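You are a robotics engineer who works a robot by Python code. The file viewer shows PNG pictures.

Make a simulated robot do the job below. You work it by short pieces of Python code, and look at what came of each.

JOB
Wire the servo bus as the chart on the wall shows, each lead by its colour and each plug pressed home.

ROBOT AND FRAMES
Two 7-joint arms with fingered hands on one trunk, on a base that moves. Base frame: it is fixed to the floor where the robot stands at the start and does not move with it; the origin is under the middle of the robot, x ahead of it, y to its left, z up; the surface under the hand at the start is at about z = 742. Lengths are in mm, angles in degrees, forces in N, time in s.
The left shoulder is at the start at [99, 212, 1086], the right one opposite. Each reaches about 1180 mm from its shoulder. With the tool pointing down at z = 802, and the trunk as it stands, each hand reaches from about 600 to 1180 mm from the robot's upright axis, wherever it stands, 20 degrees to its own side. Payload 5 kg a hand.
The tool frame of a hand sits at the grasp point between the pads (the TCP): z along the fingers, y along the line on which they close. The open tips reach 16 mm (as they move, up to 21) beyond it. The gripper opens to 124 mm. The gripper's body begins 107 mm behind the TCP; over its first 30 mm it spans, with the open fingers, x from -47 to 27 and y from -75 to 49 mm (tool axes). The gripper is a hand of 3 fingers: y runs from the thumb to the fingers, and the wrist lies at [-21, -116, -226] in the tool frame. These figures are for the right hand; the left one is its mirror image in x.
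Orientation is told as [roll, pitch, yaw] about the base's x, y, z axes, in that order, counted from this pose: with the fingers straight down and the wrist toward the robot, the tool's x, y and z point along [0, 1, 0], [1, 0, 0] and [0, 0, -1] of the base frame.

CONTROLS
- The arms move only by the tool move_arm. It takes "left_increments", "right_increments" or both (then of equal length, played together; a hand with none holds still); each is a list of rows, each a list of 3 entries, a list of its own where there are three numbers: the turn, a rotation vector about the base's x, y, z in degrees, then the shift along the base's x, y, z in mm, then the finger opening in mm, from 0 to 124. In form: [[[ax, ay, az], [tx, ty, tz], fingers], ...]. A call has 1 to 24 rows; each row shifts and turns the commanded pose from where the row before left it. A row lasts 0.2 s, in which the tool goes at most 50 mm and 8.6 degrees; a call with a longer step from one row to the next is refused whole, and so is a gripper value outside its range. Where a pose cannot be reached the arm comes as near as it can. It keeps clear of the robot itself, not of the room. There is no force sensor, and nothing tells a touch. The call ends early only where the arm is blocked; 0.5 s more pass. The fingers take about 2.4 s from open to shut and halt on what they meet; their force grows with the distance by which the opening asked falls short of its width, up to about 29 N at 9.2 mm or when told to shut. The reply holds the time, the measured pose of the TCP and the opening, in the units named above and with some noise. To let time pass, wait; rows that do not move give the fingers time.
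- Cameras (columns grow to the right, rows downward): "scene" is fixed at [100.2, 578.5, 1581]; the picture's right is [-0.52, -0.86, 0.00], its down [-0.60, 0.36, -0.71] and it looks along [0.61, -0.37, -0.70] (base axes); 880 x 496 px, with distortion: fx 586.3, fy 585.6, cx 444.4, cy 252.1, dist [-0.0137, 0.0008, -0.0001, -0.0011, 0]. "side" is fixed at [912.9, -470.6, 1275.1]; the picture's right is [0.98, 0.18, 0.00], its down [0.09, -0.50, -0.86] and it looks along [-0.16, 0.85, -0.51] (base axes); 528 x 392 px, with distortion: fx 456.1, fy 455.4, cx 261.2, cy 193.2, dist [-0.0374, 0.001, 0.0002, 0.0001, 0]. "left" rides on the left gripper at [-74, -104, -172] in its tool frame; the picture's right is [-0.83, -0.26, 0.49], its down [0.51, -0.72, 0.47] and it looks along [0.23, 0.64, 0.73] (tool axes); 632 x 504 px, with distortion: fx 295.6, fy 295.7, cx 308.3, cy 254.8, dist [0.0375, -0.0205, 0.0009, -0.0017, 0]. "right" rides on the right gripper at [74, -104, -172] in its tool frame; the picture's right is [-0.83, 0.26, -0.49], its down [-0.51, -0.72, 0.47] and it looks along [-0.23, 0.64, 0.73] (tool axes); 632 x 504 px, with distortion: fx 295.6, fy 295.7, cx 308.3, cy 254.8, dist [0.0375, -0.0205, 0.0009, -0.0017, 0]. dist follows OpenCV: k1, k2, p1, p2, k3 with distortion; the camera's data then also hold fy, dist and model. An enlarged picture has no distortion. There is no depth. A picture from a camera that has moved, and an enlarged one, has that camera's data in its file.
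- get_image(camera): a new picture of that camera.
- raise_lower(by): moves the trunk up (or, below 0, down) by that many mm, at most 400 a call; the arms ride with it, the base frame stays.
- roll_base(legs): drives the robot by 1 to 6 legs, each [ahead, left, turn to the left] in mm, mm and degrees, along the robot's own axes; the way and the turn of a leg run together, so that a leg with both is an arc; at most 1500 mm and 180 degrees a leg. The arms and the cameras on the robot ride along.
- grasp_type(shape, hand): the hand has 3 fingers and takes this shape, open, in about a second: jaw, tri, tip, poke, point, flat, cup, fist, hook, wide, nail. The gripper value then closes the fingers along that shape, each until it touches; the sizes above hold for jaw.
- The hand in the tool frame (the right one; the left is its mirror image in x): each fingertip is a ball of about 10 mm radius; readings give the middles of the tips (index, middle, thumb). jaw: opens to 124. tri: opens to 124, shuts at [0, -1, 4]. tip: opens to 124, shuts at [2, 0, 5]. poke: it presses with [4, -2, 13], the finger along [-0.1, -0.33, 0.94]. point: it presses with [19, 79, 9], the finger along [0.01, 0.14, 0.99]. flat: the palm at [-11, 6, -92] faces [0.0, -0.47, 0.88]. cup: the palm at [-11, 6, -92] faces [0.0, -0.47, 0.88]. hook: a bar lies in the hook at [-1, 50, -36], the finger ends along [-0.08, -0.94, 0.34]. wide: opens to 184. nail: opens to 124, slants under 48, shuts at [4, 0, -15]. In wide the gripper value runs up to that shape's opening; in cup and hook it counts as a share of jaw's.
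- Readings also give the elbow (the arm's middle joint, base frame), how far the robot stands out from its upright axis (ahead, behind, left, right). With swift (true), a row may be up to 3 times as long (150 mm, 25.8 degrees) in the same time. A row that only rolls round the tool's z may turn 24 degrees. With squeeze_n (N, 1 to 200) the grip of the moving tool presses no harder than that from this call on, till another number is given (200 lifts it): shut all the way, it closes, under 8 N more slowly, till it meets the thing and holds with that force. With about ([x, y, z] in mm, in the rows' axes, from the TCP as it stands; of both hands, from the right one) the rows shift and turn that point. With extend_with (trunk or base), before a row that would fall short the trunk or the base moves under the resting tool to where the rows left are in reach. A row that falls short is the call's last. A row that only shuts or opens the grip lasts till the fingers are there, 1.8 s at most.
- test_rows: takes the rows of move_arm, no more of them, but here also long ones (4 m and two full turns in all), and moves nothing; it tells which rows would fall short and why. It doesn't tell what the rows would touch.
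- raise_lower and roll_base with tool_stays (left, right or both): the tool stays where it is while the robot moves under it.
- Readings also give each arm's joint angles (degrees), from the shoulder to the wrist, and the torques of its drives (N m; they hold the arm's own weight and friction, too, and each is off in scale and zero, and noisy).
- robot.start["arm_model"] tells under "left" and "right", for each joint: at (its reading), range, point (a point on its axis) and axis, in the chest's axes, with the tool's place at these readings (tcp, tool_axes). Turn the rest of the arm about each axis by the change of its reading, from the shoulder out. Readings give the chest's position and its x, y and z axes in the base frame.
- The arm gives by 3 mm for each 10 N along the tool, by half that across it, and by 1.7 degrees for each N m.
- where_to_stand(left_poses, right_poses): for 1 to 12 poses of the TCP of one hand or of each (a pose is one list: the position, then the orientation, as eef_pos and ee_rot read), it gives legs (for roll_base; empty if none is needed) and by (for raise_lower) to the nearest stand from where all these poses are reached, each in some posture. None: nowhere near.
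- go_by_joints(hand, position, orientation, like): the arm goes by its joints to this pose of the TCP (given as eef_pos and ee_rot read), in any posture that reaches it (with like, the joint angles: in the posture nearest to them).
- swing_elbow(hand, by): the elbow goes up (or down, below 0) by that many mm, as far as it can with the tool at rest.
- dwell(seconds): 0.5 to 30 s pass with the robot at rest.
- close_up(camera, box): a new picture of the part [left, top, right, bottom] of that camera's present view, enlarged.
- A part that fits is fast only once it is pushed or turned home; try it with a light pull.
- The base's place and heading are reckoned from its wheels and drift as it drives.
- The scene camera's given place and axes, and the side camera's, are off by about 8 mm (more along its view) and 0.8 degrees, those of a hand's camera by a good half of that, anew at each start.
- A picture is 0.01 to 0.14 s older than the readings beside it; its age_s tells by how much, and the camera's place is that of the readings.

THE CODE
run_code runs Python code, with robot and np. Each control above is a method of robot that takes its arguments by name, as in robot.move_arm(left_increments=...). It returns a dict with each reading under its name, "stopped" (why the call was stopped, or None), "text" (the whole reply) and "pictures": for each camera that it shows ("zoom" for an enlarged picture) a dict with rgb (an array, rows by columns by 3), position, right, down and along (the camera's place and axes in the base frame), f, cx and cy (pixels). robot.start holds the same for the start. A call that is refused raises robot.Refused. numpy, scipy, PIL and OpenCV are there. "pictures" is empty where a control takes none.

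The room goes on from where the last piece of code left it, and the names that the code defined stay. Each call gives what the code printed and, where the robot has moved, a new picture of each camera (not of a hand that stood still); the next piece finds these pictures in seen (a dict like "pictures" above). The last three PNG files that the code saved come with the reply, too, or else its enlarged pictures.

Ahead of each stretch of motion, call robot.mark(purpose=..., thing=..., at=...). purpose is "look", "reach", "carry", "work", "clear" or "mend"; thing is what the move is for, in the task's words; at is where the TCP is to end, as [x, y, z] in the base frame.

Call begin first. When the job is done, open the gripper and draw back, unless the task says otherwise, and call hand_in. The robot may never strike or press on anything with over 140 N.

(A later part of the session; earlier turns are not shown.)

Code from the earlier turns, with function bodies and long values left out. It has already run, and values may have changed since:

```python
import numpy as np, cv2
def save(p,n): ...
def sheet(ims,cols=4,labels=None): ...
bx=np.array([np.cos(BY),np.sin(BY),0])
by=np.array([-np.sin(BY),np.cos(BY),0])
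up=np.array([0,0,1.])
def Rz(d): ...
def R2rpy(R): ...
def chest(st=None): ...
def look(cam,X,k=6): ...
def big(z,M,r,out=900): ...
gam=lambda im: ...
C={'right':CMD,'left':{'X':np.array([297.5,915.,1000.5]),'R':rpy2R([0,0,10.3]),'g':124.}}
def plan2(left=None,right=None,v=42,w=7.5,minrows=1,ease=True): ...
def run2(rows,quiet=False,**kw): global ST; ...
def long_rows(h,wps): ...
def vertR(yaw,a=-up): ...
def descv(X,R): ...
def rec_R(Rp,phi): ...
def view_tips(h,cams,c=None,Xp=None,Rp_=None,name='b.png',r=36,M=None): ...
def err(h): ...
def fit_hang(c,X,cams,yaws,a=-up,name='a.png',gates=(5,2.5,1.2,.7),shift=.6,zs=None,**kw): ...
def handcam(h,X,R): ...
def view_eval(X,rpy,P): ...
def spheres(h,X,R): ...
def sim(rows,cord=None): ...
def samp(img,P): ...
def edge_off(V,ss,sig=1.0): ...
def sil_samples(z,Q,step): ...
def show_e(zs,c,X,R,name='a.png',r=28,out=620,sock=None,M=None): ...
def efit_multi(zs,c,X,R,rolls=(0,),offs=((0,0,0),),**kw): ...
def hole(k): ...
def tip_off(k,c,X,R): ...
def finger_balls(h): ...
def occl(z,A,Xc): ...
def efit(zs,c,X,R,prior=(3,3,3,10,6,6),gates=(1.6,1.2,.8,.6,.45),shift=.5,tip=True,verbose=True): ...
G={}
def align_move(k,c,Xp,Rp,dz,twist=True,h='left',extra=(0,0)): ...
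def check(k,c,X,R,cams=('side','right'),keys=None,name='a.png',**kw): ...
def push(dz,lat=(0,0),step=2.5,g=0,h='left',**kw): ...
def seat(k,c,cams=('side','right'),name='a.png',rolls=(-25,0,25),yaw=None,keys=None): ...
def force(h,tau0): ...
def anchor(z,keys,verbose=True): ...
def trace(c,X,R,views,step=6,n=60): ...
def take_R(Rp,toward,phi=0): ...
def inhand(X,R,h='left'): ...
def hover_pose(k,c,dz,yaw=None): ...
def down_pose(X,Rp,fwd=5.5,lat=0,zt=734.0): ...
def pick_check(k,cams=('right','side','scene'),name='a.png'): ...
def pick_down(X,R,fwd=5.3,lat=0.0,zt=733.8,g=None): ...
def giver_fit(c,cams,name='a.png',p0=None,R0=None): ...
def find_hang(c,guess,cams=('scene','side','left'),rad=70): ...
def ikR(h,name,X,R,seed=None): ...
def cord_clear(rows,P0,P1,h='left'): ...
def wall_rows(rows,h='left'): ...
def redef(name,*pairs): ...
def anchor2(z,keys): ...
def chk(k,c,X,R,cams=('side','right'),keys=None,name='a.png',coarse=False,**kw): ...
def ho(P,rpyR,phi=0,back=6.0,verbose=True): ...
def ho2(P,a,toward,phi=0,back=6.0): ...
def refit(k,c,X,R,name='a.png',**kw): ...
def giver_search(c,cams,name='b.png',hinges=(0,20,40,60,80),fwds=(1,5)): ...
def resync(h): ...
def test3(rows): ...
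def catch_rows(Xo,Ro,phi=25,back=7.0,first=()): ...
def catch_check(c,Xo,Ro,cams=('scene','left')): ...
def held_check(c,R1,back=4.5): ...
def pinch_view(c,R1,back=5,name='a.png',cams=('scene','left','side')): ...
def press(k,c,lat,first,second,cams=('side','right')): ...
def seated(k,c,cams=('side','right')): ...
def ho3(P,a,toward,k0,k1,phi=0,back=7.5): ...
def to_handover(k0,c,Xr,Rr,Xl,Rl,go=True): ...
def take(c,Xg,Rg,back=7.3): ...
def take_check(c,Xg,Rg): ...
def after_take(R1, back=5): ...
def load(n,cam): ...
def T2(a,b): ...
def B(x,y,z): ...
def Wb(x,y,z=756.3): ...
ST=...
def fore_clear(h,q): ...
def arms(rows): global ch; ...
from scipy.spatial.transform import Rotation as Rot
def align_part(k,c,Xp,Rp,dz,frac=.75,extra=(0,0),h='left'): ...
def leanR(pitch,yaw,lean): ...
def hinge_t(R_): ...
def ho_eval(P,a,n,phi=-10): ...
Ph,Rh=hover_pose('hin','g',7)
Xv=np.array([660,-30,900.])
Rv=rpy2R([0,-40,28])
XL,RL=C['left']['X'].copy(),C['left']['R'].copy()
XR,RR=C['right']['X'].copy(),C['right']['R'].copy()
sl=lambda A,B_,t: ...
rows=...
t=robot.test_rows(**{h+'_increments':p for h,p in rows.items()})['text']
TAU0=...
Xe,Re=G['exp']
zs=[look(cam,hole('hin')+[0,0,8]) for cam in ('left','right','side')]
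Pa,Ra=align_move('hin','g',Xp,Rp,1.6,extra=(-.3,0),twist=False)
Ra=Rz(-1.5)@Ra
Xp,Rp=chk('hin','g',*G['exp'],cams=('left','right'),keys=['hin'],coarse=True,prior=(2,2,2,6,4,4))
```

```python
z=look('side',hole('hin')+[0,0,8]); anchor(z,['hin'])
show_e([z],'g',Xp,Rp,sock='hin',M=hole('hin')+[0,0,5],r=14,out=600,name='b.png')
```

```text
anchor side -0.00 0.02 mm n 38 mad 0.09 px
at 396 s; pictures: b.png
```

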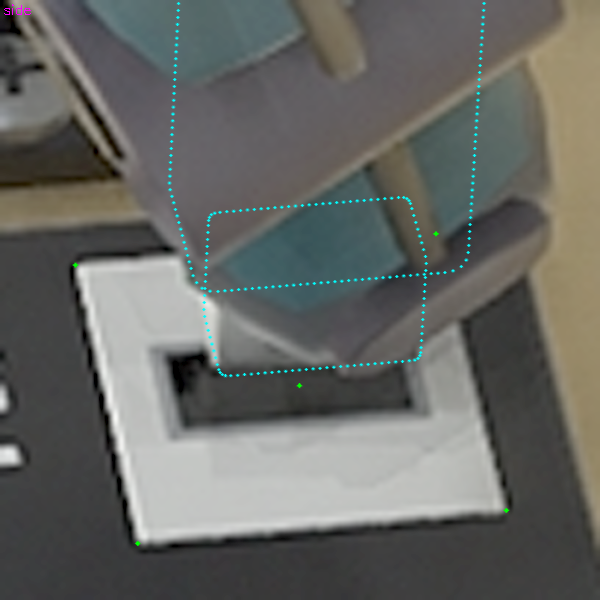

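```python
robot.mark(purpose='work',thing='green plug into HAND IN',at=(C['left']['X']-[0,0,8]).round().tolist())
push(-6.7,(-1.15,-1.05),quiet=True); print('force',force('left',TAU0),err('left'))
Xq,Rq=chk('hin','g',hole('hin')+[0,0,14.5],vertR(18),cams=('left','right'),keys=['hin'],coarse=True,offs=((0,0,0),(0,0,1.5),(0,0,-1.5),(0,0,-3)),tip=False,prior=(1,1,4,2,4,4)); print('front face',(Xq+10*Rq[:,0]-hole('hin'))[2])
```

```text
force [0.83 1.48 6.44] [-0.35  0.88  4.02]
coarse left [ 3.   -2.33]
anchor left -0.86 -0.31 mm n 35 mad 0.27 px
coarse right [0.33 0.33]
anchor right 0.02 -0.06 mm n 49 mad 0.13 px
  efit [('left', 19, -0.0, 0.02), ('right', 38, 0.06, 0.06), ('right', 17, 0.12, 0.12)] sd [0.23 0.12 0.2  1.67 0.46 1.75] score 57
[844.82  80.86 794.08] axis [-0.04  0.05 -1.  ] tilt 3.3  w-yaw 16.7
tip rel. socket (bx,by,up): -0.17 0.20 -1.75  axis lean (bx,by) deg: -1.2 3.1  twist -1.3
tips rel plug [[-5.1, -1.9, 10.7], [-6.2, -2.3, -11.9]]
front face 4.536223011183893
at 397 s; pictures: scene, left, side, a.png
```

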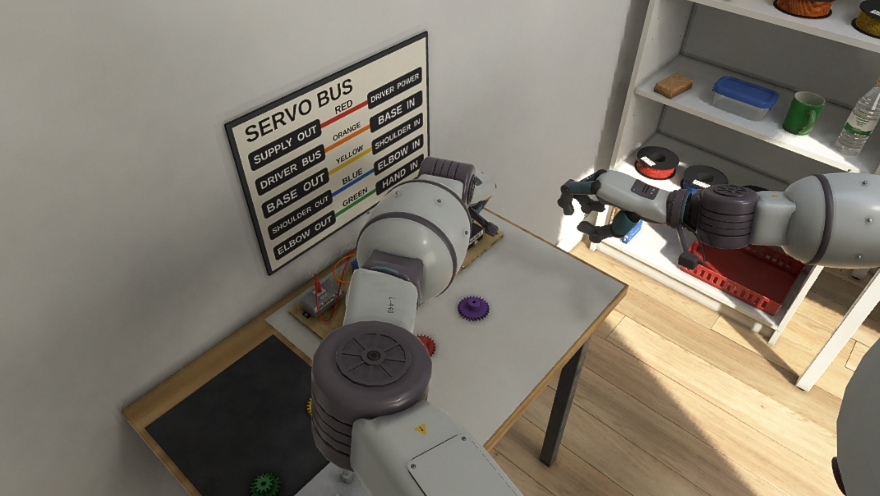

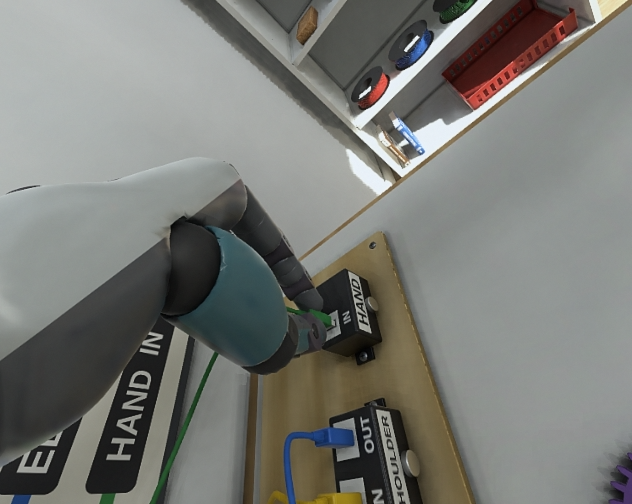

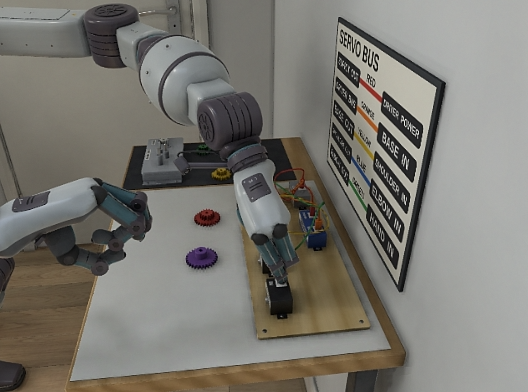

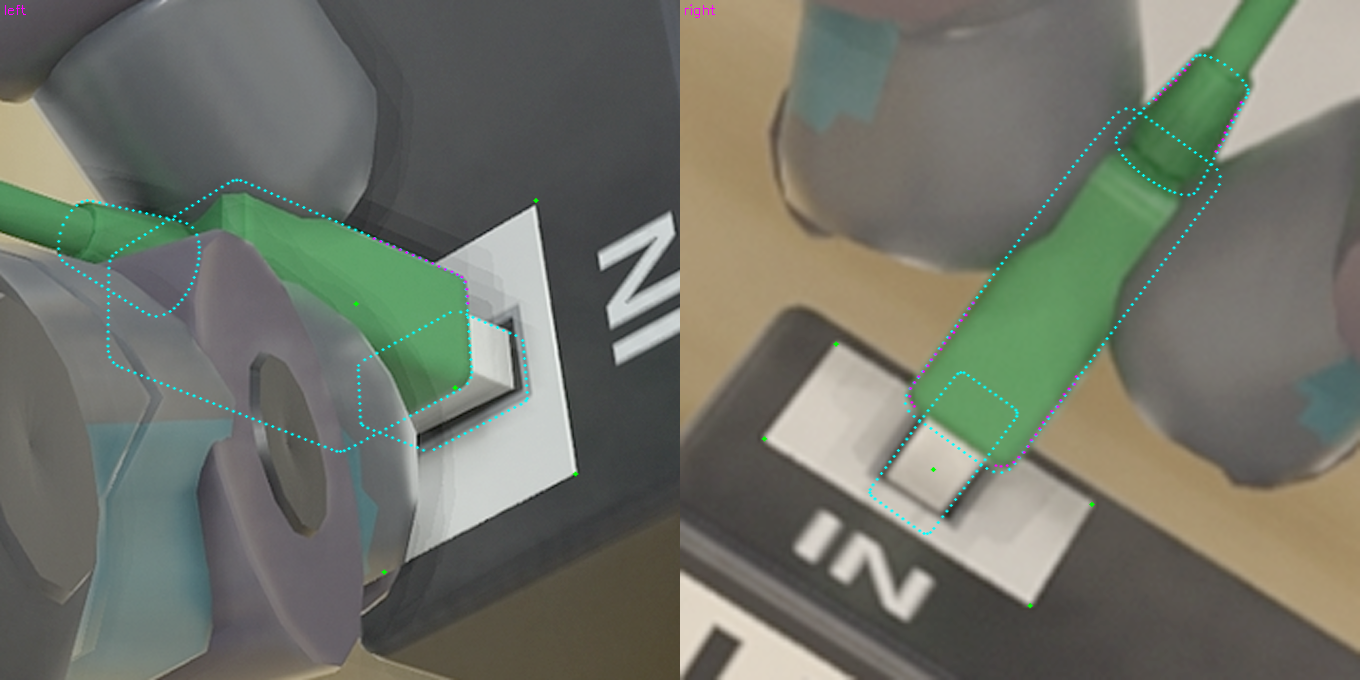

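```python
push(-12,(0,0.6),squeeze_n=18); print('force',force('left',TAU0),err('left'))
Xq,Rq=seated('hin','g',cams=('left','right'))
```

```text
left t 398.9 tcp [844.7  79.5 796.8] rpy [16.9, -7.3, -62.9] err [0.43 0.81 9.02] [-0.65  0.06  0.53] w 5.1 tips [[-9.1, 8.3, 5.4], [0.1, -11.6, 1.3]]
   q [124.9, 0.4, -100.2, 56.5, 93.0, -33.9, -20.9] tau [38.91, 3.1, 6.83, -1.85, 0.2, -0.41, -0.08] elbow [409.0, 475.4, 1067.6]
   chest [-47.7, 209.8, 1097.7] stopped None
force [-0.3   1.09 13.55] [0.43 0.81 9.02]
coarse left [ 2.33 -1.33]
anchor left -0.88 -0.73 mm n 20 mad 0.11 px
coarse right [-0.33  1.  ]
anchor right 0.46 0.09 mm n 18 mad 0.05 px
  efit [('left', 7, -0.08, 0.08), ('left', 9, -0.0, 0.01), ('right', 21, 0.16, 0.16), ('right', 14, 0.14, 0.14)] sd [0.14 0.07 0.15 0.85 0.31 0.58] score 33
[843.87  79.12 792.29] axis [ 0.04  0.15 -0.99] tilt 9.2  w-yaw 16.5
tip rel. socket (bx,by,up): 0.15 0.13 -3.36  axis lean (bx,by) deg: 5.0 7.7  twist -1.5
tips rel plug [[0.4, -4.6, 10.4], [-0.3, -0.6, -11.5]]
front face 2.8587329184136934
at 399 s; pictures: scene, left, side, a.png
```

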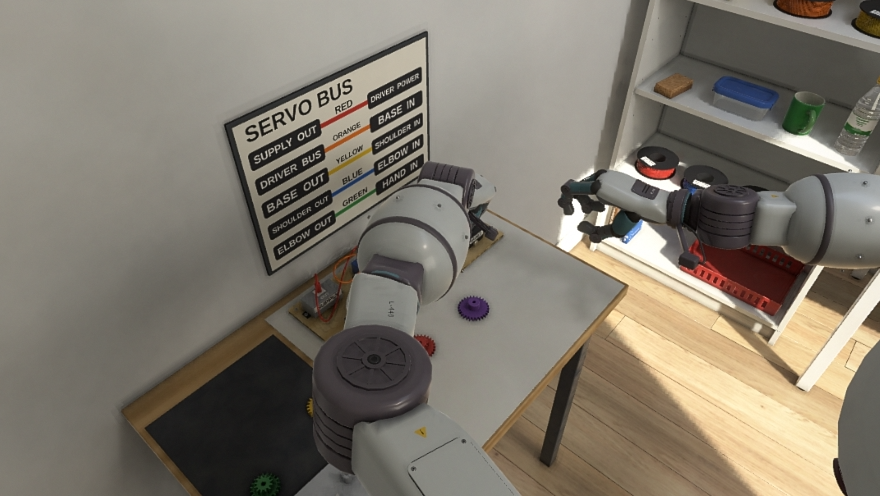

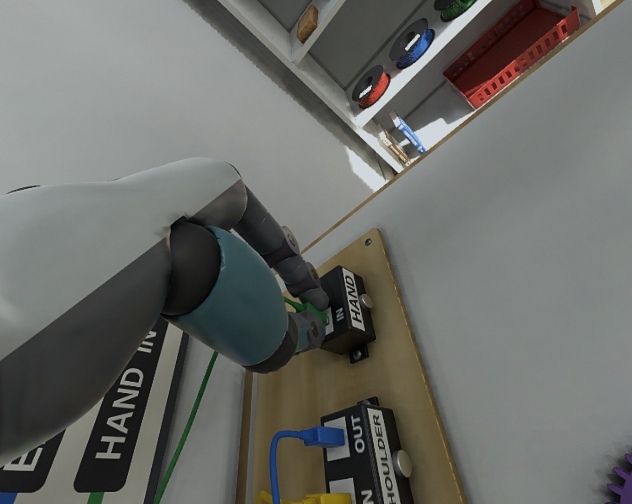

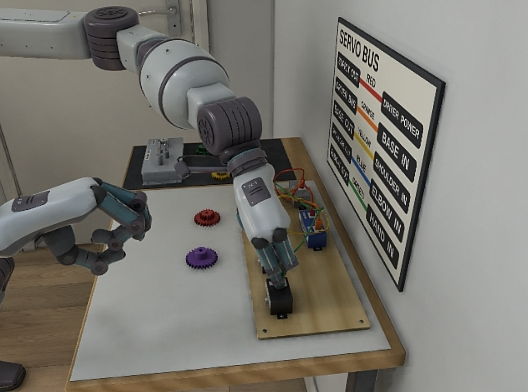

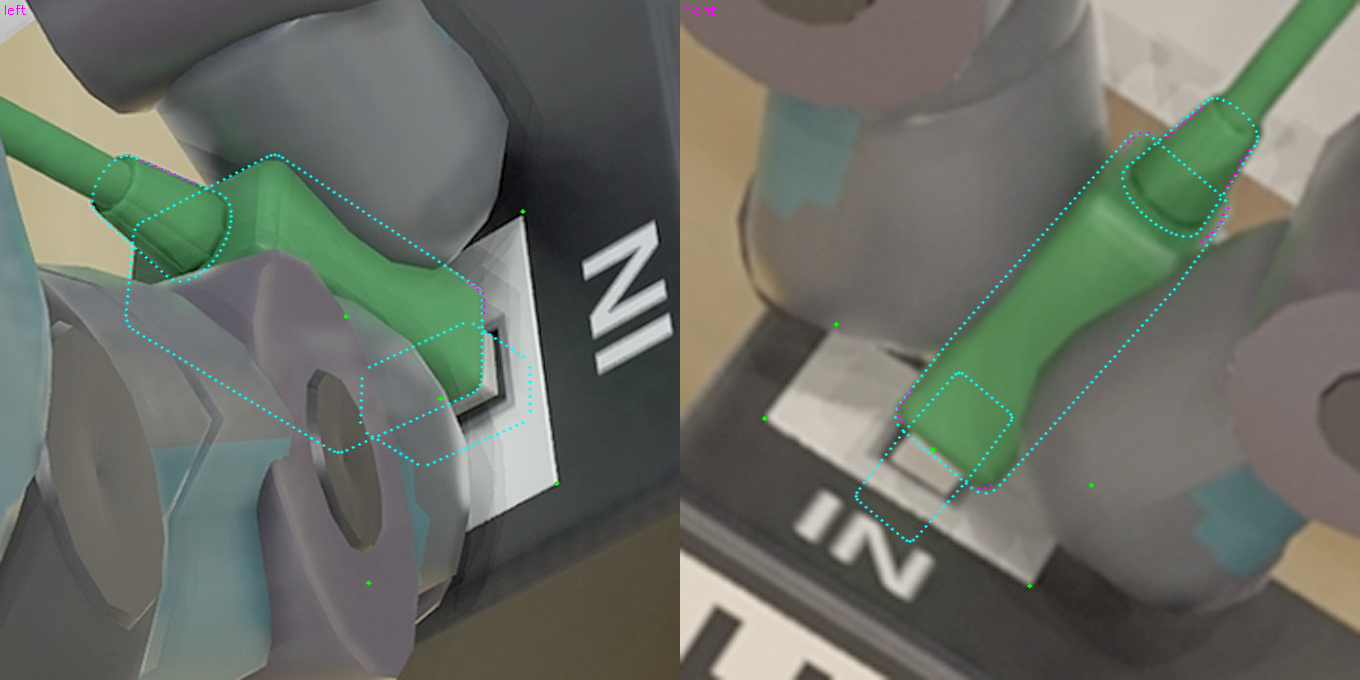

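```python
M=hole('hin')+[0,0,45]; ims=[]
for cam,k in (('right',3),('side',3.5),('left',2.2)):
    z=look(cam,M,k); s=z['f']/np.linalg.norm(M-z['position']); b=big(z,M,int(75*s),520); ims.append(gam(b['rgb']))
save(sheet(ims,3),'a.png')
ch=chest(); Rn=C['left']['R']; print(R2rpy(Rn), 'tool z in board',Rn[:,2]@bx,Rn[:,2]@by)
for dl in (12,17,21):
    R_=Rot.from_rotvec(np.radians(dl)*by).as_matrix()@Rn; print(dl,R2rpy(R_),end=' '); ikR('left','',C['left']['X']+[0,0,12],R_)
    test3({'left':long_rows('left',[(C['left']['X']+[0,0,18],R_,18),(C['left']['X']+[0,0,-3],R_,18)])})
```

```text
[ 17.25  -6.74 -63.47] tool z in board 0.30985947221639054 -0.06678131508357565
12 [  5.34  -4.83 -62.26] left  err 0.0 margin 17 [114.  -5. -72.  43.  85. -55. -33.] elbow [ 403.  427. 1000.] wrist [ 782.  198. 1016.]
every row is in reach
left fingertips at the last pose, as now bent (base frame): [[841.0, 68.0, 781.0], [847.0, 90.0, 857.0], [840.0, 90.0, 783.0]]
17 [  0.4   -3.96 -61.89] left  err 0.0 margin 14 [115.  -8. -70.  36.  89. -58. -37.] elbow [ 404.  403. 1007.] wrist [ 800.  204. 1017.]
every row is in reach
left fingertips at the last pose, as now bent (base frame): [[840.0, 68.0, 781.0], [852.0, 92.0, 856.0], [840.0, 90.0, 783.0]]
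21 [ -3.54  -3.25 -61.64] left  err 0.1 margin 11 [116. -11. -68.  27.  92. -62. -41.] elbow [ 404.  376. 1018.] wrist [ 814.  208. 1017.]
every row is in reach
left fingertips at the last pose, as now bent (base frame): [[840.0, 68.0, 782.0], [857.0, 94.0, 855.0], [840.0, 90.0, 783.0]]
at 399 s; pictures: scene, side, a.png
```

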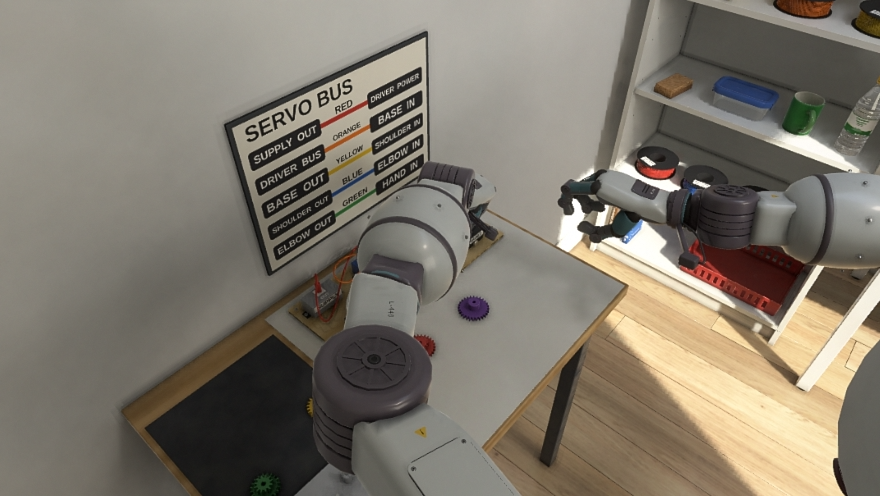

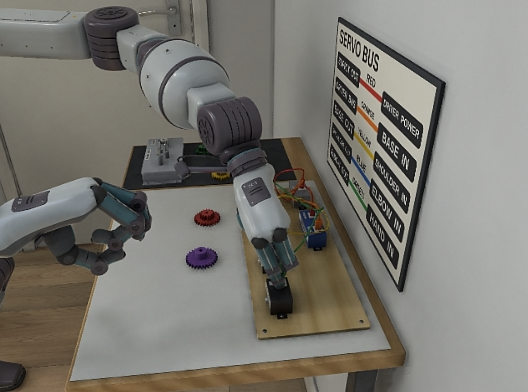

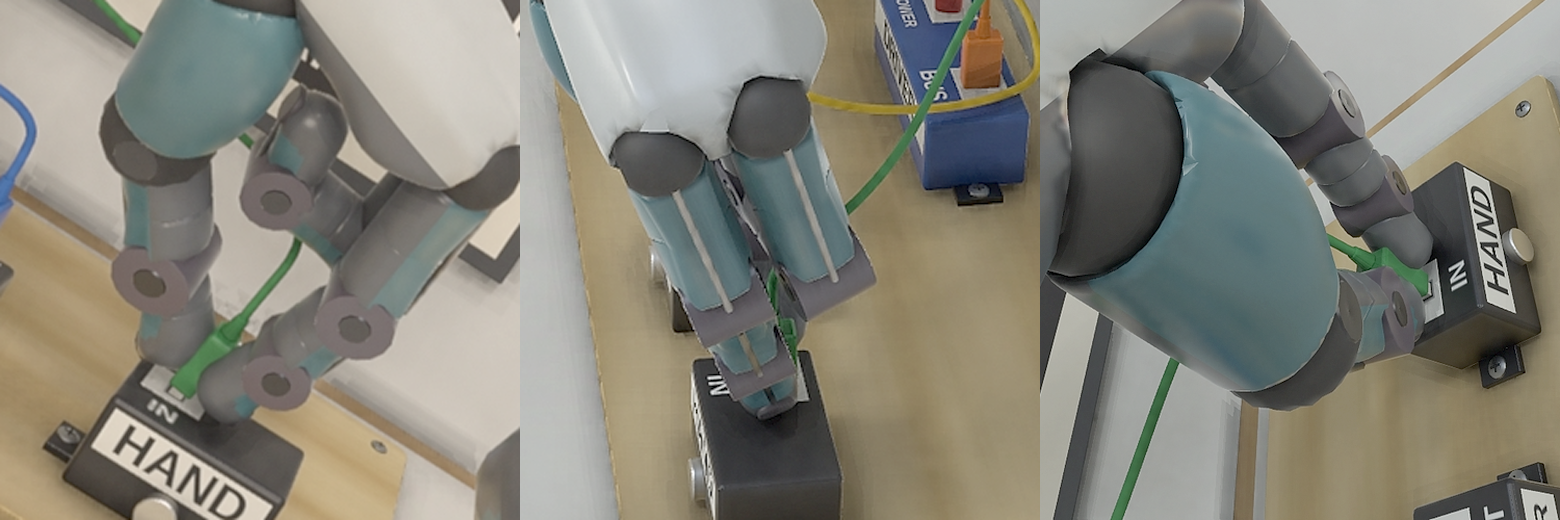

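```python
def uprightR(lean=3,tw=-2):
    u=np.array([-4.3,21.1,1.7]); u/=np.linalg.norm(u); z=np.array([0,0,1.]); z=z-(z@u)*u; z/=np.linalg.norm(z)
    U=Rz(tw)@(-by); Z=-up*np.cos(np.radians(lean))+Rz(tw)@bx*np.sin(np.radians(lean))
    return np.array([np.cross(U,Z),U,Z]).T@np.array([np.cross(u,z),u,z])
Ru=uprightR(); print(R2rpy(Ru)); PC=np.array([-1.35,-1.1,4.15])
grip=Xq-7.5*Rq[:,0]; grip=0.6*grip+0.4*(hole('hin')+[0,0,20.3]-.3*bx)
Pu=grip-Ru@PC-np.array([-0.3,1.1,0.5]); print(Pu,C['left']['X']); ikR('left','',Pu,Ru)
robot.mark(purpose='mend',thing='green plug stuck half in HAND IN: new grip',at=Pu.round().tolist())
r=run2({'left':[[[0,0,0],[0,0,3.8],0]]*2+[[[0,0,0],[0,0,0],17]]},quiet=True)
X0_=C['left']['X'].copy()
r=run2(plan2(left=[(X0_+[0,0,5],C['left']['R'],17,1),(Pu,Ru,17,3)]))
Xq,Rq=chk('hin','g',hole('hin')+[0,0,12.8],vertR(18),cams=('left','right'),keys=['hin'],coarse=True,offs=((0,0,0),(0,0,1.5),(0,0,-1),(0,-1,0)),tip=False,prior=(2,2,4,3,6,6)); print('front face',(Xq+10*Rq[:,0]-hole('hin'))[2],force('left',TAU0))
```

```text
[  2.05  -5.02 -62.71]
[845.5   78.13 803.53] [844.27  78.69 787.78]
left  err 0.0 margin 16 [115.  -7. -70.  38.  88. -57. -37.] elbow [ 404.  412. 1005.] wrist [ 795.  204. 1019.]
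left t 402.3 tcp [845.3  80.1 805.1] rpy [1.5, -5.2, -62.8] err [-0.2   1.97  1.57] [-0.41  0.4  -0.14] w 18.1 tips [[-1.8, 17.5, 4.7], [-0.3, -19.0, 2.9]]
   q [121.2, -5.4, -89.3, 38.7, 109.1, -50.4, -38.1] tau [50.47, -0.45, 10.03, 0.69, 0.94, 1.0, 0.1] elbow [411.4, 423.9, 1048.0]
   chest [-45.5, 209.7, 1098.1] stopped None
coarse left [ 2. -2.]
anchor left -1.04 0.13 mm n 21 mad 0.11 px
coarse right [0.33 1.  ]
anchor right -0.55 -0.16 mm n 49 mad 0.11 px
  efit [('left', 52, 0.0, 0.02), ('left', 6, -0.01, 0.01), ('right', 108, 0.08, 0.08), ('right', 18, 0.14, 0.14)] sd [0.09 0.05 0.11 0.48 0.19 0.31] score 149
[844.95  80.5  792.91] axis [-0.05  0.06 -1.  ] tilt 4.4  w-yaw 18.0
tip rel. socket (bx,by,up): -0.25 0.11 -2.90  axis lean (bx,by) deg: -1.5 4.2  twist 0.0
tips rel plug [[-10.4, 1.2, 17.7], [-6.2, -3.2, -18.4]]
front face 3.3826773264981966 [2.75 3.97 2.15]
at 402 s; pictures: scene, left, side, a.png
```

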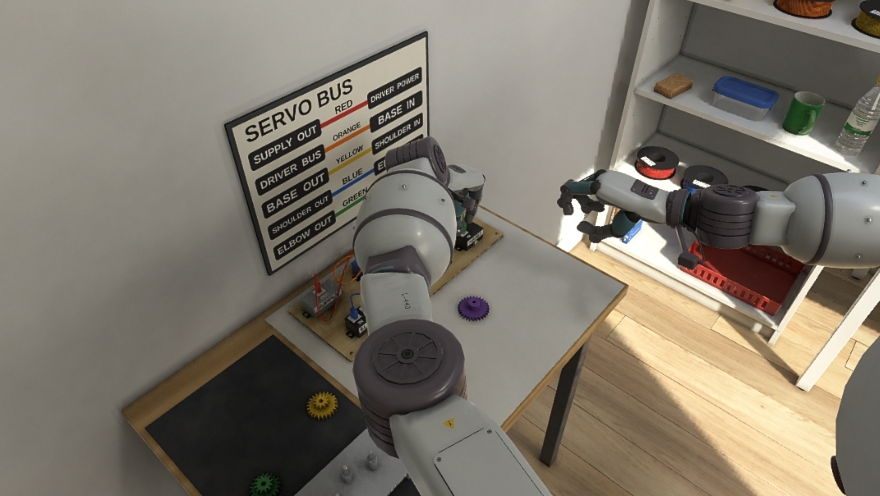

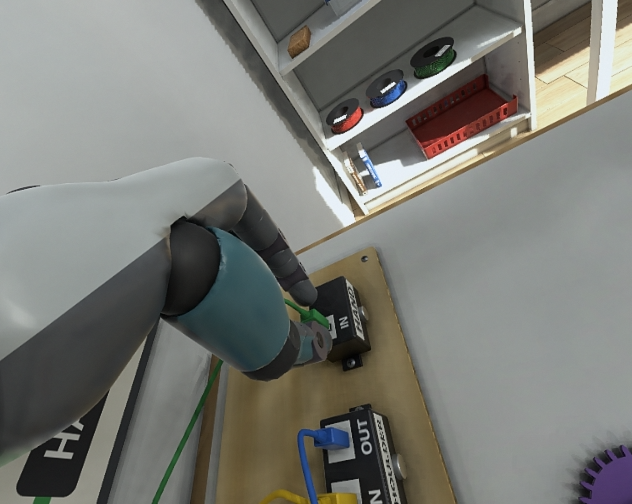

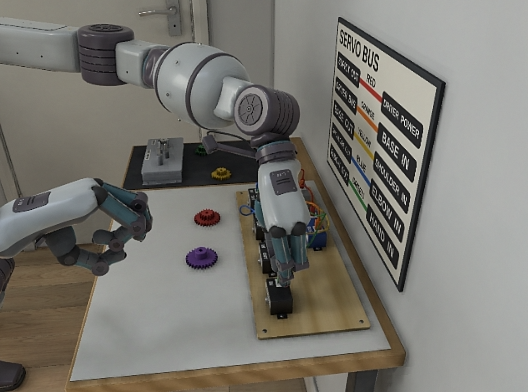

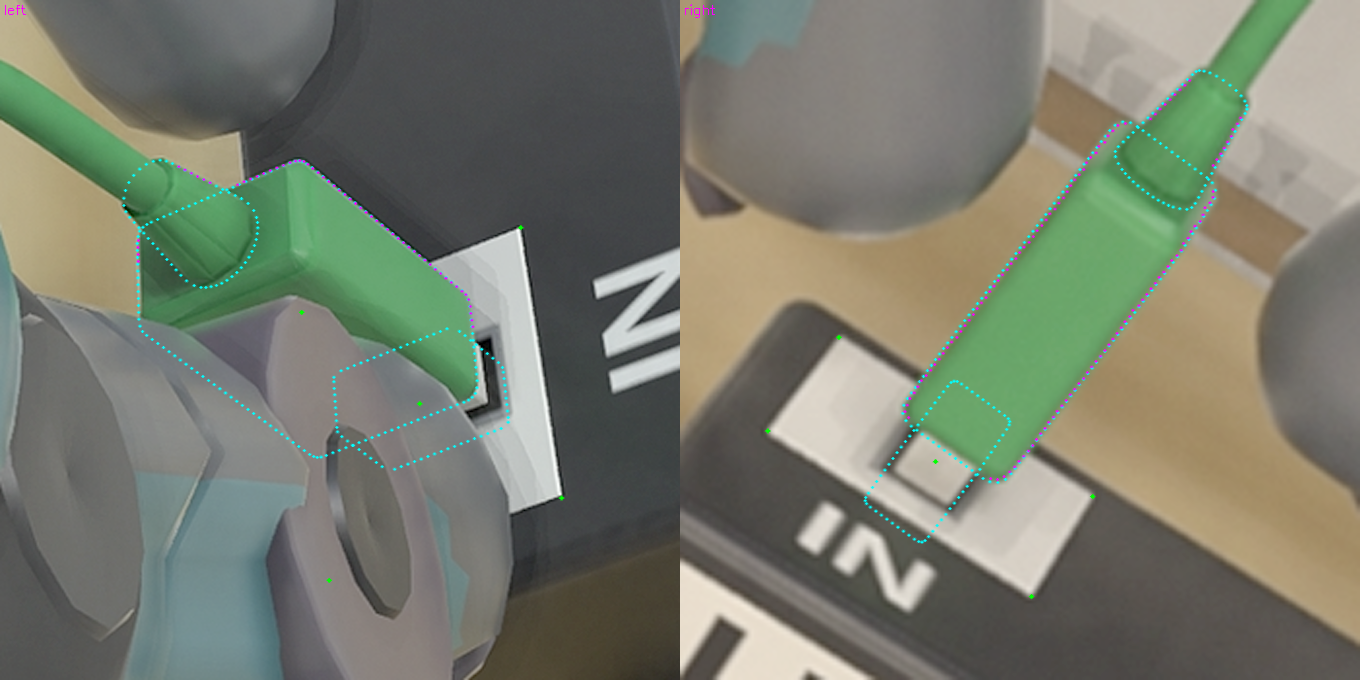

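```python
TAU0=np.array(ST['left_joint torques'])
d=0.5*bx+1.1*by+[0,0,0.0]
r=run2({'left':[[[0,0,0],d.tolist(),13],[[0,0,0],[0,0,0],0]]},squeeze_n=16)
Xq,Rq=chk('hin','g',Xq,Rq,cams=('left','right'),keys=['hin'],coarse=True,offs=((0,0,0),(0,1,0),(0,-1,0),(0,0,1)),tip=False,prior=(2,2,3,3,6,6)); print('front face',(Xq+10*Rq[:,0]-hole('hin'))[2],force('left',TAU0))
```

```text
left t 403.9 tcp [845.9  79.5 806.4] rpy [1.5, -5.1, -62.6] err [0.26 0.17 2.87] [-0.32  0.45  0.06] w 0.3 tips [[-3.8, 9.6, 5.9], [-0.3, -12.7, 4.4]]
   q [121.3, -5.3, -89.3, 38.7, 109.0, -50.4, -38.0] tau [49.99, 0.35, 9.8, 1.38, 1.12, 1.17, -0.09] elbow [412.3, 424.7, 1047.0]
   chest [-45.7, 209.6, 1098.1] stopped None
coarse left [ 3.33 -1.67]
anchor left -1.03 0.94 mm n 26 mad 0.19 px
coarse right [-0.67  0.33]
anchor right 0.46 0.54 mm n 46 mad 0.05 px
  efit [('left', 26, -0.0, 0.03), ('right', 47, 0.03, 0.04), ('right', 8, 0.08, 0.08)] sd [0.1  0.05 0.14 0.35 0.22 0.74] score 68
[844.52  80.75 793.23] axis [-0.03  0.05 -1.  ] tilt 3.2  w-yaw 17.3
tip rel. socket (bx,by,up): -0.41 0.17 -2.60  axis lean (bx,by) deg: -0.9 3.1  twist -0.7
tips rel plug [[-8.7, -1.0, 11.7], [-7.1, -1.5, -10.8]]
front face 3.6904554885577454 [-0.52  0.75  0.53]
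at 404 s; pictures: scene, left, side, a.png
```

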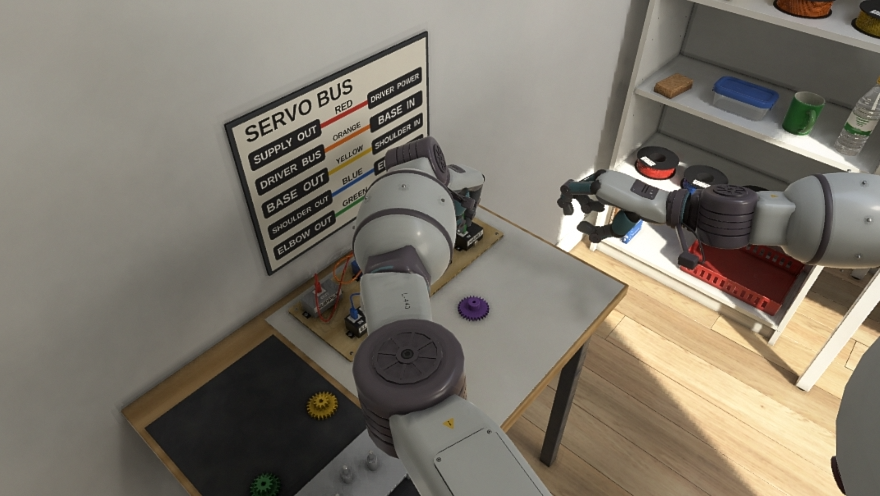

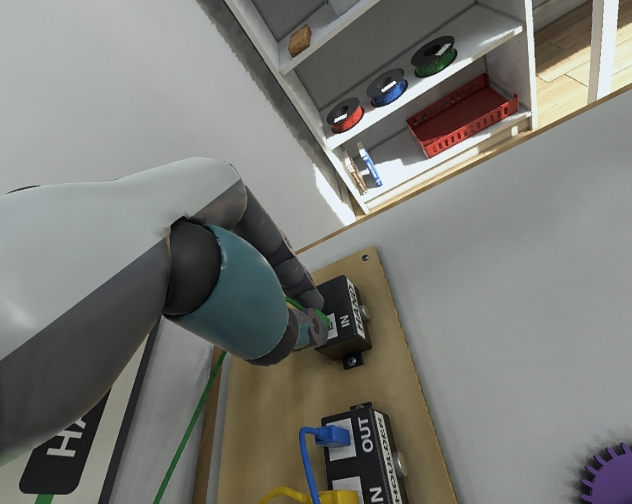

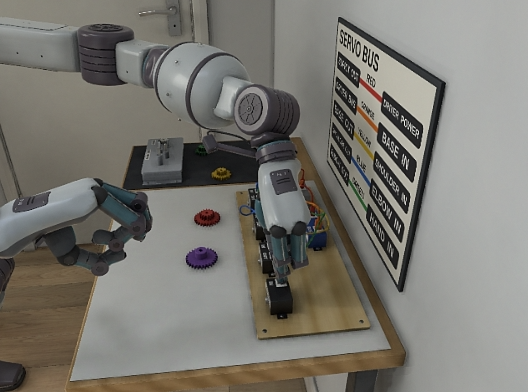

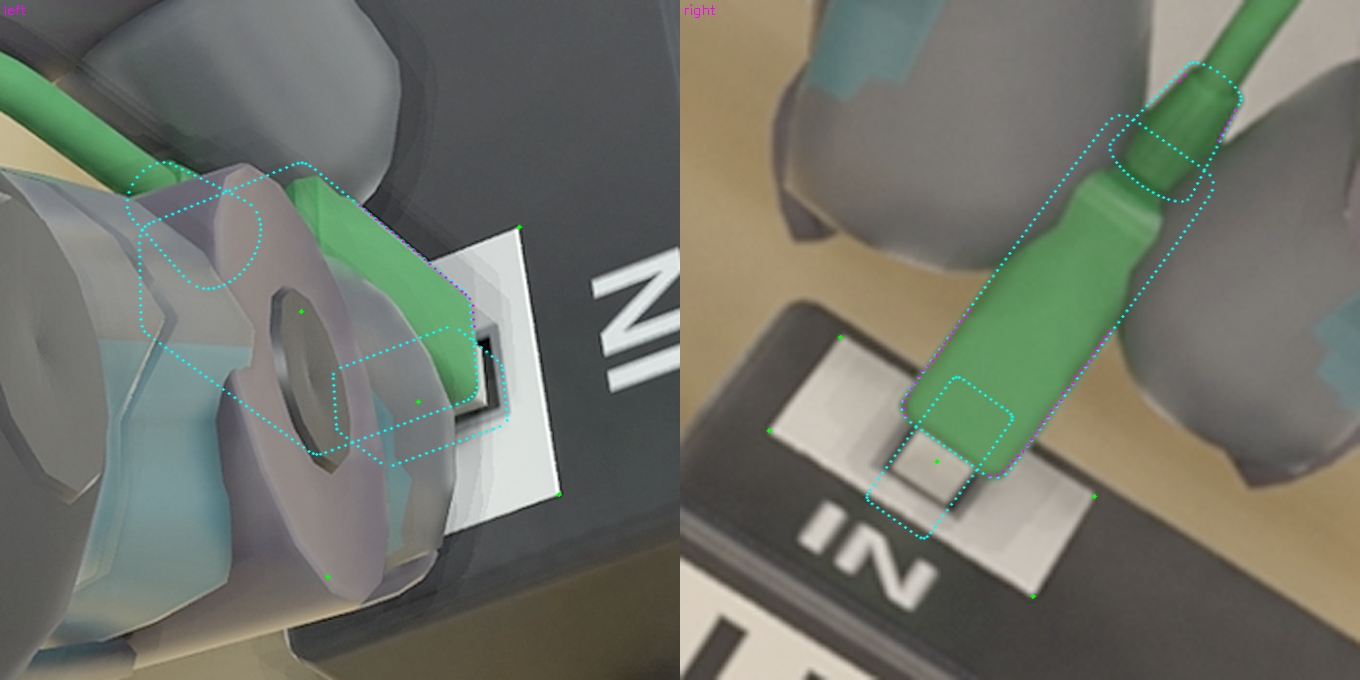

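```python
E=Xq+16.3*Rq[:,0]; tgt=-up-np.radians(0.6)*by; tgt/=np.linalg.norm(tgt); ax=np.cross(Rq[:,0],tgt); dR=Rot.from_rotvec(ax).as_matrix()
Xn_=E+dR@(C['left']['X']-E); print(Xn_-C['left']['X'],np.degrees(ax))
robot.mark(purpose='work',thing='green plug into HAND IN',at=(C['left']['X']-[0,0,4]).round().tolist())
r=run2({'left':[[np.degrees(ax).tolist(),(Xn_-C['left']['X']).tolist(),0]]+[[[0,0,0],[0,0,-2.25],0]]*4},squeeze_n=19)
Xq,Rq=chk('hin','g',hole('hin')+[0,0,12],vertR(17),cams=('left','right'),keys=['hin'],coarse=True,offs=((0,0,0),(0,0,1.5),(0,0,-1),(0,0,-2)),tip=False,prior=(1,1,4,3,5,5)); print('front face',(Xq+10*Rq[:,0]-hole('hin'))[2],force('left',TAU0))
```

```text
[-0.94  1.48  0.12] [-3.19 -2.02  0.01]
left t 405.3 tcp [844.6  81.3 801.2] rpy [2.2, -8.8, -62.7] err [-0.1   0.49  6.55] [-0.1   0.15  0.01] w 0.3 tips [[-2.5, 10.6, 6.1], [1.2, -11.7, 3.8]]
   q [120.3, -2.3, -89.5, 43.7, 109.7, -45.7, -37.8] tau [42.19, 1.22, 8.4, 0.14, 0.13, 0.25, -0.16] elbow [410.0, 451.0, 1037.5]
   chest [-44.9, 210.9, 1096.5] stopped None
coarse left [ 0.33 -1.67]
anchor left 0.36 0.09 mm n 22 mad 0.11 px
coarse right [1. 2.]
anchor right -0.45 -0.13 mm n 39 mad 0.05 px
  efit [('left', 26, 0.02, 0.03), ('left', 3, -0.02, 0.02), ('right', 47, 0.07, 0.07), ('right', 7, 0.24, 0.24)] sd [0.13 0.11 0.15 1.62 0.4  0.51] score 66
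[844.    81.21 789.54] axis [ 0.02  0.   -1.  ] tilt 1.1  w-yaw 15.3
tip rel. socket (bx,by,up): -0.20 -0.13 -6.32  axis lean (bx,by) deg: 1.1 -0.1  twist -2.7
tips rel plug [[-7.1, 0.9, 11.7], [-6.2, -0.3, -10.9]]
front face -0.020099892663097307 [-0.83 -0.22  7.8 ]
at 405 s; pictures: scene, left, side, a.png
```

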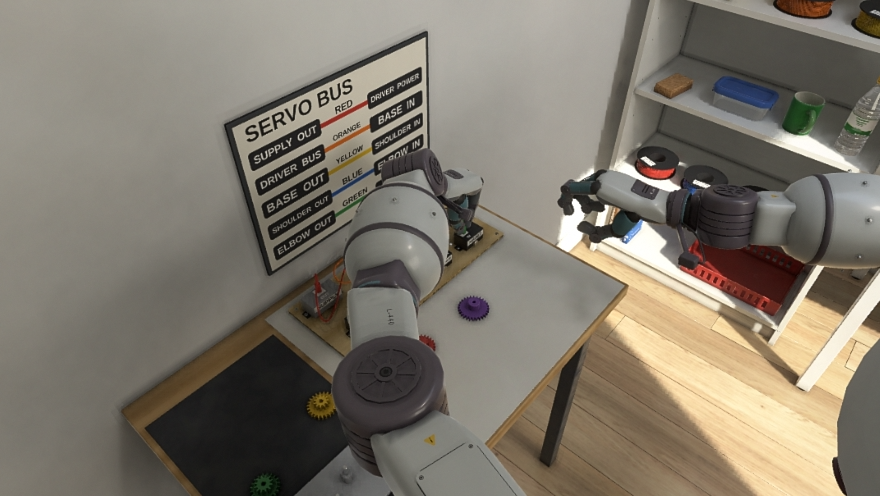

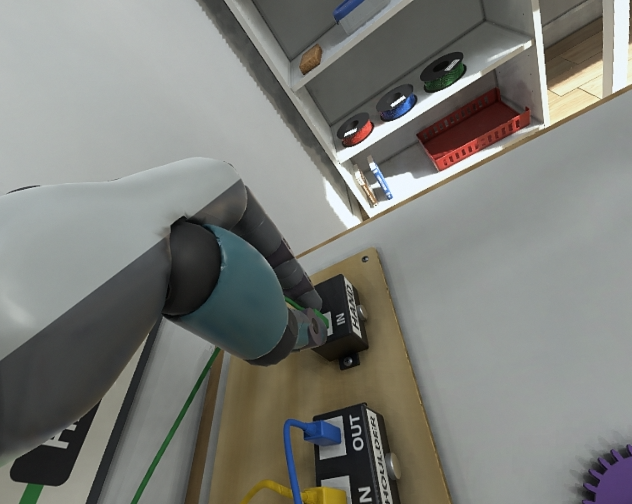

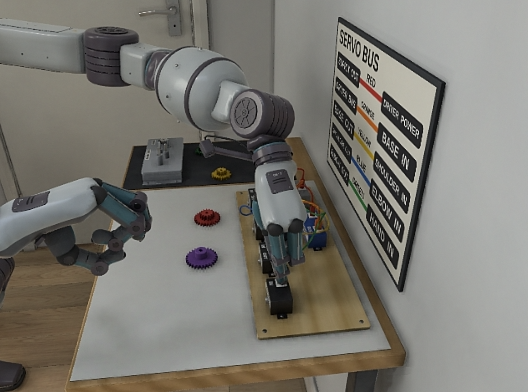

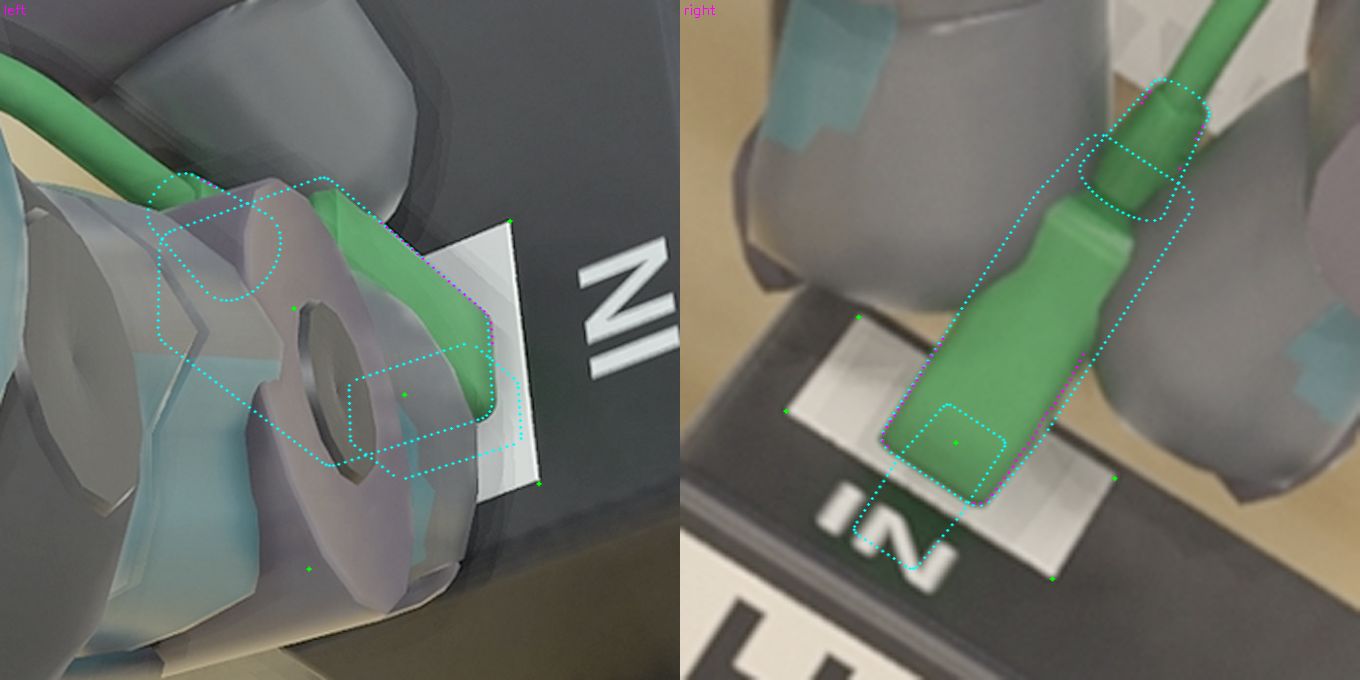

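```python
push(-5); print('force',force('left',TAU0),err('left'))
Xq,Rq=seated('hin','g',cams=('left','right'))
```

```text
left t 405.8 tcp [844.6  81.5 800.7] rpy [2.4, -9.0, -62.7] err [-0.1   0.69 11.05] [-0.19 -0.12  0.04] w 0.3 tips [[-2.5, 10.6, 6.1], [0.9, -11.5, 4.9]]
   q [120.1, -2.4, -89.4, 43.5, 109.7, -45.6, -38.1] tau [38.56, 0.91, 5.81, -1.15, -0.29, -0.24, -0.24] elbow [409.4, 448.4, 1036.2]
   chest [-47.0, 210.8, 1097.9] stopped None
force [-1.56 -0.48 12.87] [-0.1   0.69 11.05]
coarse left [ 0.   -1.33]
anchor left 0.41 -0.15 mm n 22 mad 0.16 px
coarse right [ 2.33 -0.67]
anchor right -0.64 -0.42 mm n 40 mad 0.11 px
  efit [('left', 25, 0.02, 0.03), ('left', 4, -0.01, 0.01), ('right', 42, 0.1, 0.1), ('right', 9, 0.19, 0.19)] sd [0.12 0.1  0.14 1.43 0.39 0.47] score 61
[844.01  81.39 789.43] axis [ 0.01  0.   -1.  ] tilt 0.7  w-yaw 16.1
tip rel. socket (bx,by,up): -0.23 0.02 -6.42  axis lean (bx,by) deg: 0.7 -0.2  twist -1.9
tips rel plug [[-6.8, 0.7, 11.7], [-4.7, -0.3, -10.5]]
front face -0.12387727800728499
at 406 s; pictures: scene, side, a.png
```

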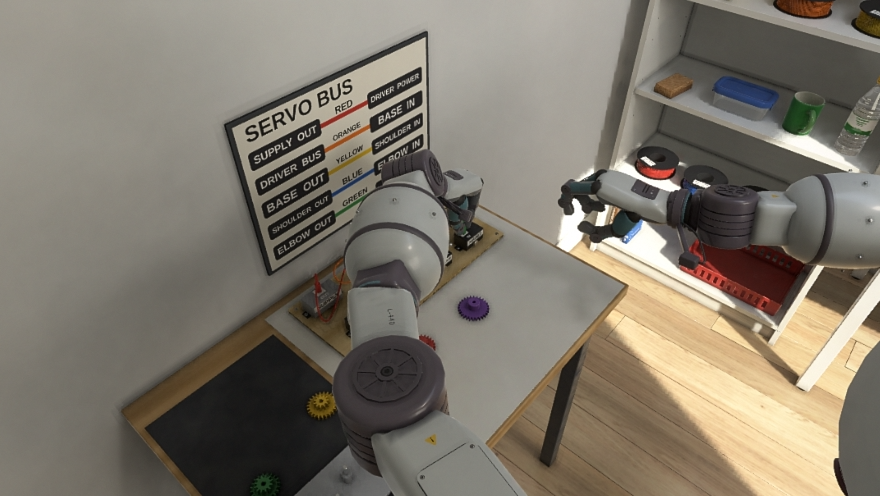

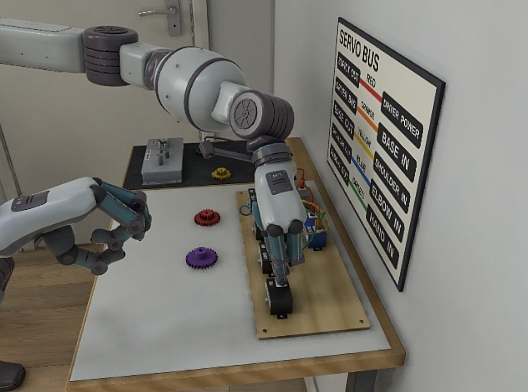

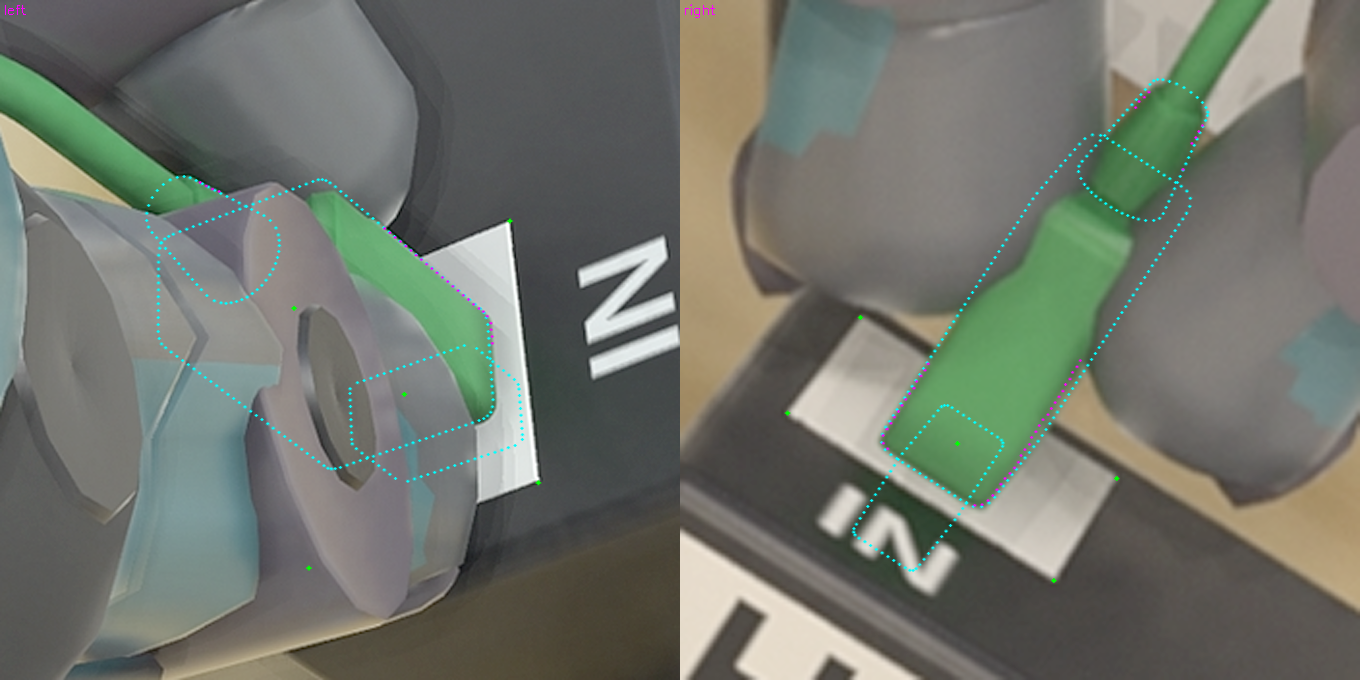

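```python
robot.mark(purpose='work',thing='light pull on green plug in HAND IN',at=(C['left']['X']+[0,0,11]).round().tolist())
r=run2({'left':[[[0,0,0],[0,0,3.65],0]]*3})
print('force',force('left',TAU0),err('left'))
Xq,Rq=seated('hin','g',cams=('left','right'))
```

```text
left t 406.8 tcp [844.5  82.  800.8] rpy [2.1, -8.7, -62.8] err [-0.2   1.19  0.2 ] [-0.06  0.28 -0.1 ] w 0.3 tips [[-2.5, 10.6, 6.1], [0.9, -12.7, 3.7]]
   q [120.3, -2.4, -89.1, 43.5, 109.4, -46.1, -37.9] tau [51.79, 1.85, 11.54, -0.1, 0.62, 1.45, -0.2] elbow [408.2, 448.9, 1034.6]
   chest [-45.6, 210.1, 1096.5] stopped None
force [-1.77 -1.4  -1.78] [-0.2   1.19  0.2 ]
coarse left [ 2.67 -2.  ]
anchor left -1.11 0.26 mm n 24 mad 0.18 px
coarse right [0. 2.]
anchor right -0.56 -0.29 mm n 41 mad 0.06 px
  efit [('left', 24, 0.01, 0.03), ('left', 1, -0.0, 0.0), ('right', 47, 0.09, 0.09), ('right', 14, 0.12, 0.12)] sd [0.12 0.1  0.15 1.39 0.4  0.66] score 63
[844.33  81.44 789.32] axis [-0.01 -0.01 -1.  ] tilt 0.6  w-yaw 14.9
tip rel. socket (bx,by,up): -0.29 -0.04 -6.53  axis lean (bx,by) deg: -0.6 -0.2  twist -3.1
tips rel plug [[-6.9, 0.4, 11.2], [-6.0, -1.3, -12.4]]
front face -0.23379852100345033
at 407 s; pictures: scene, side, a.png
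```

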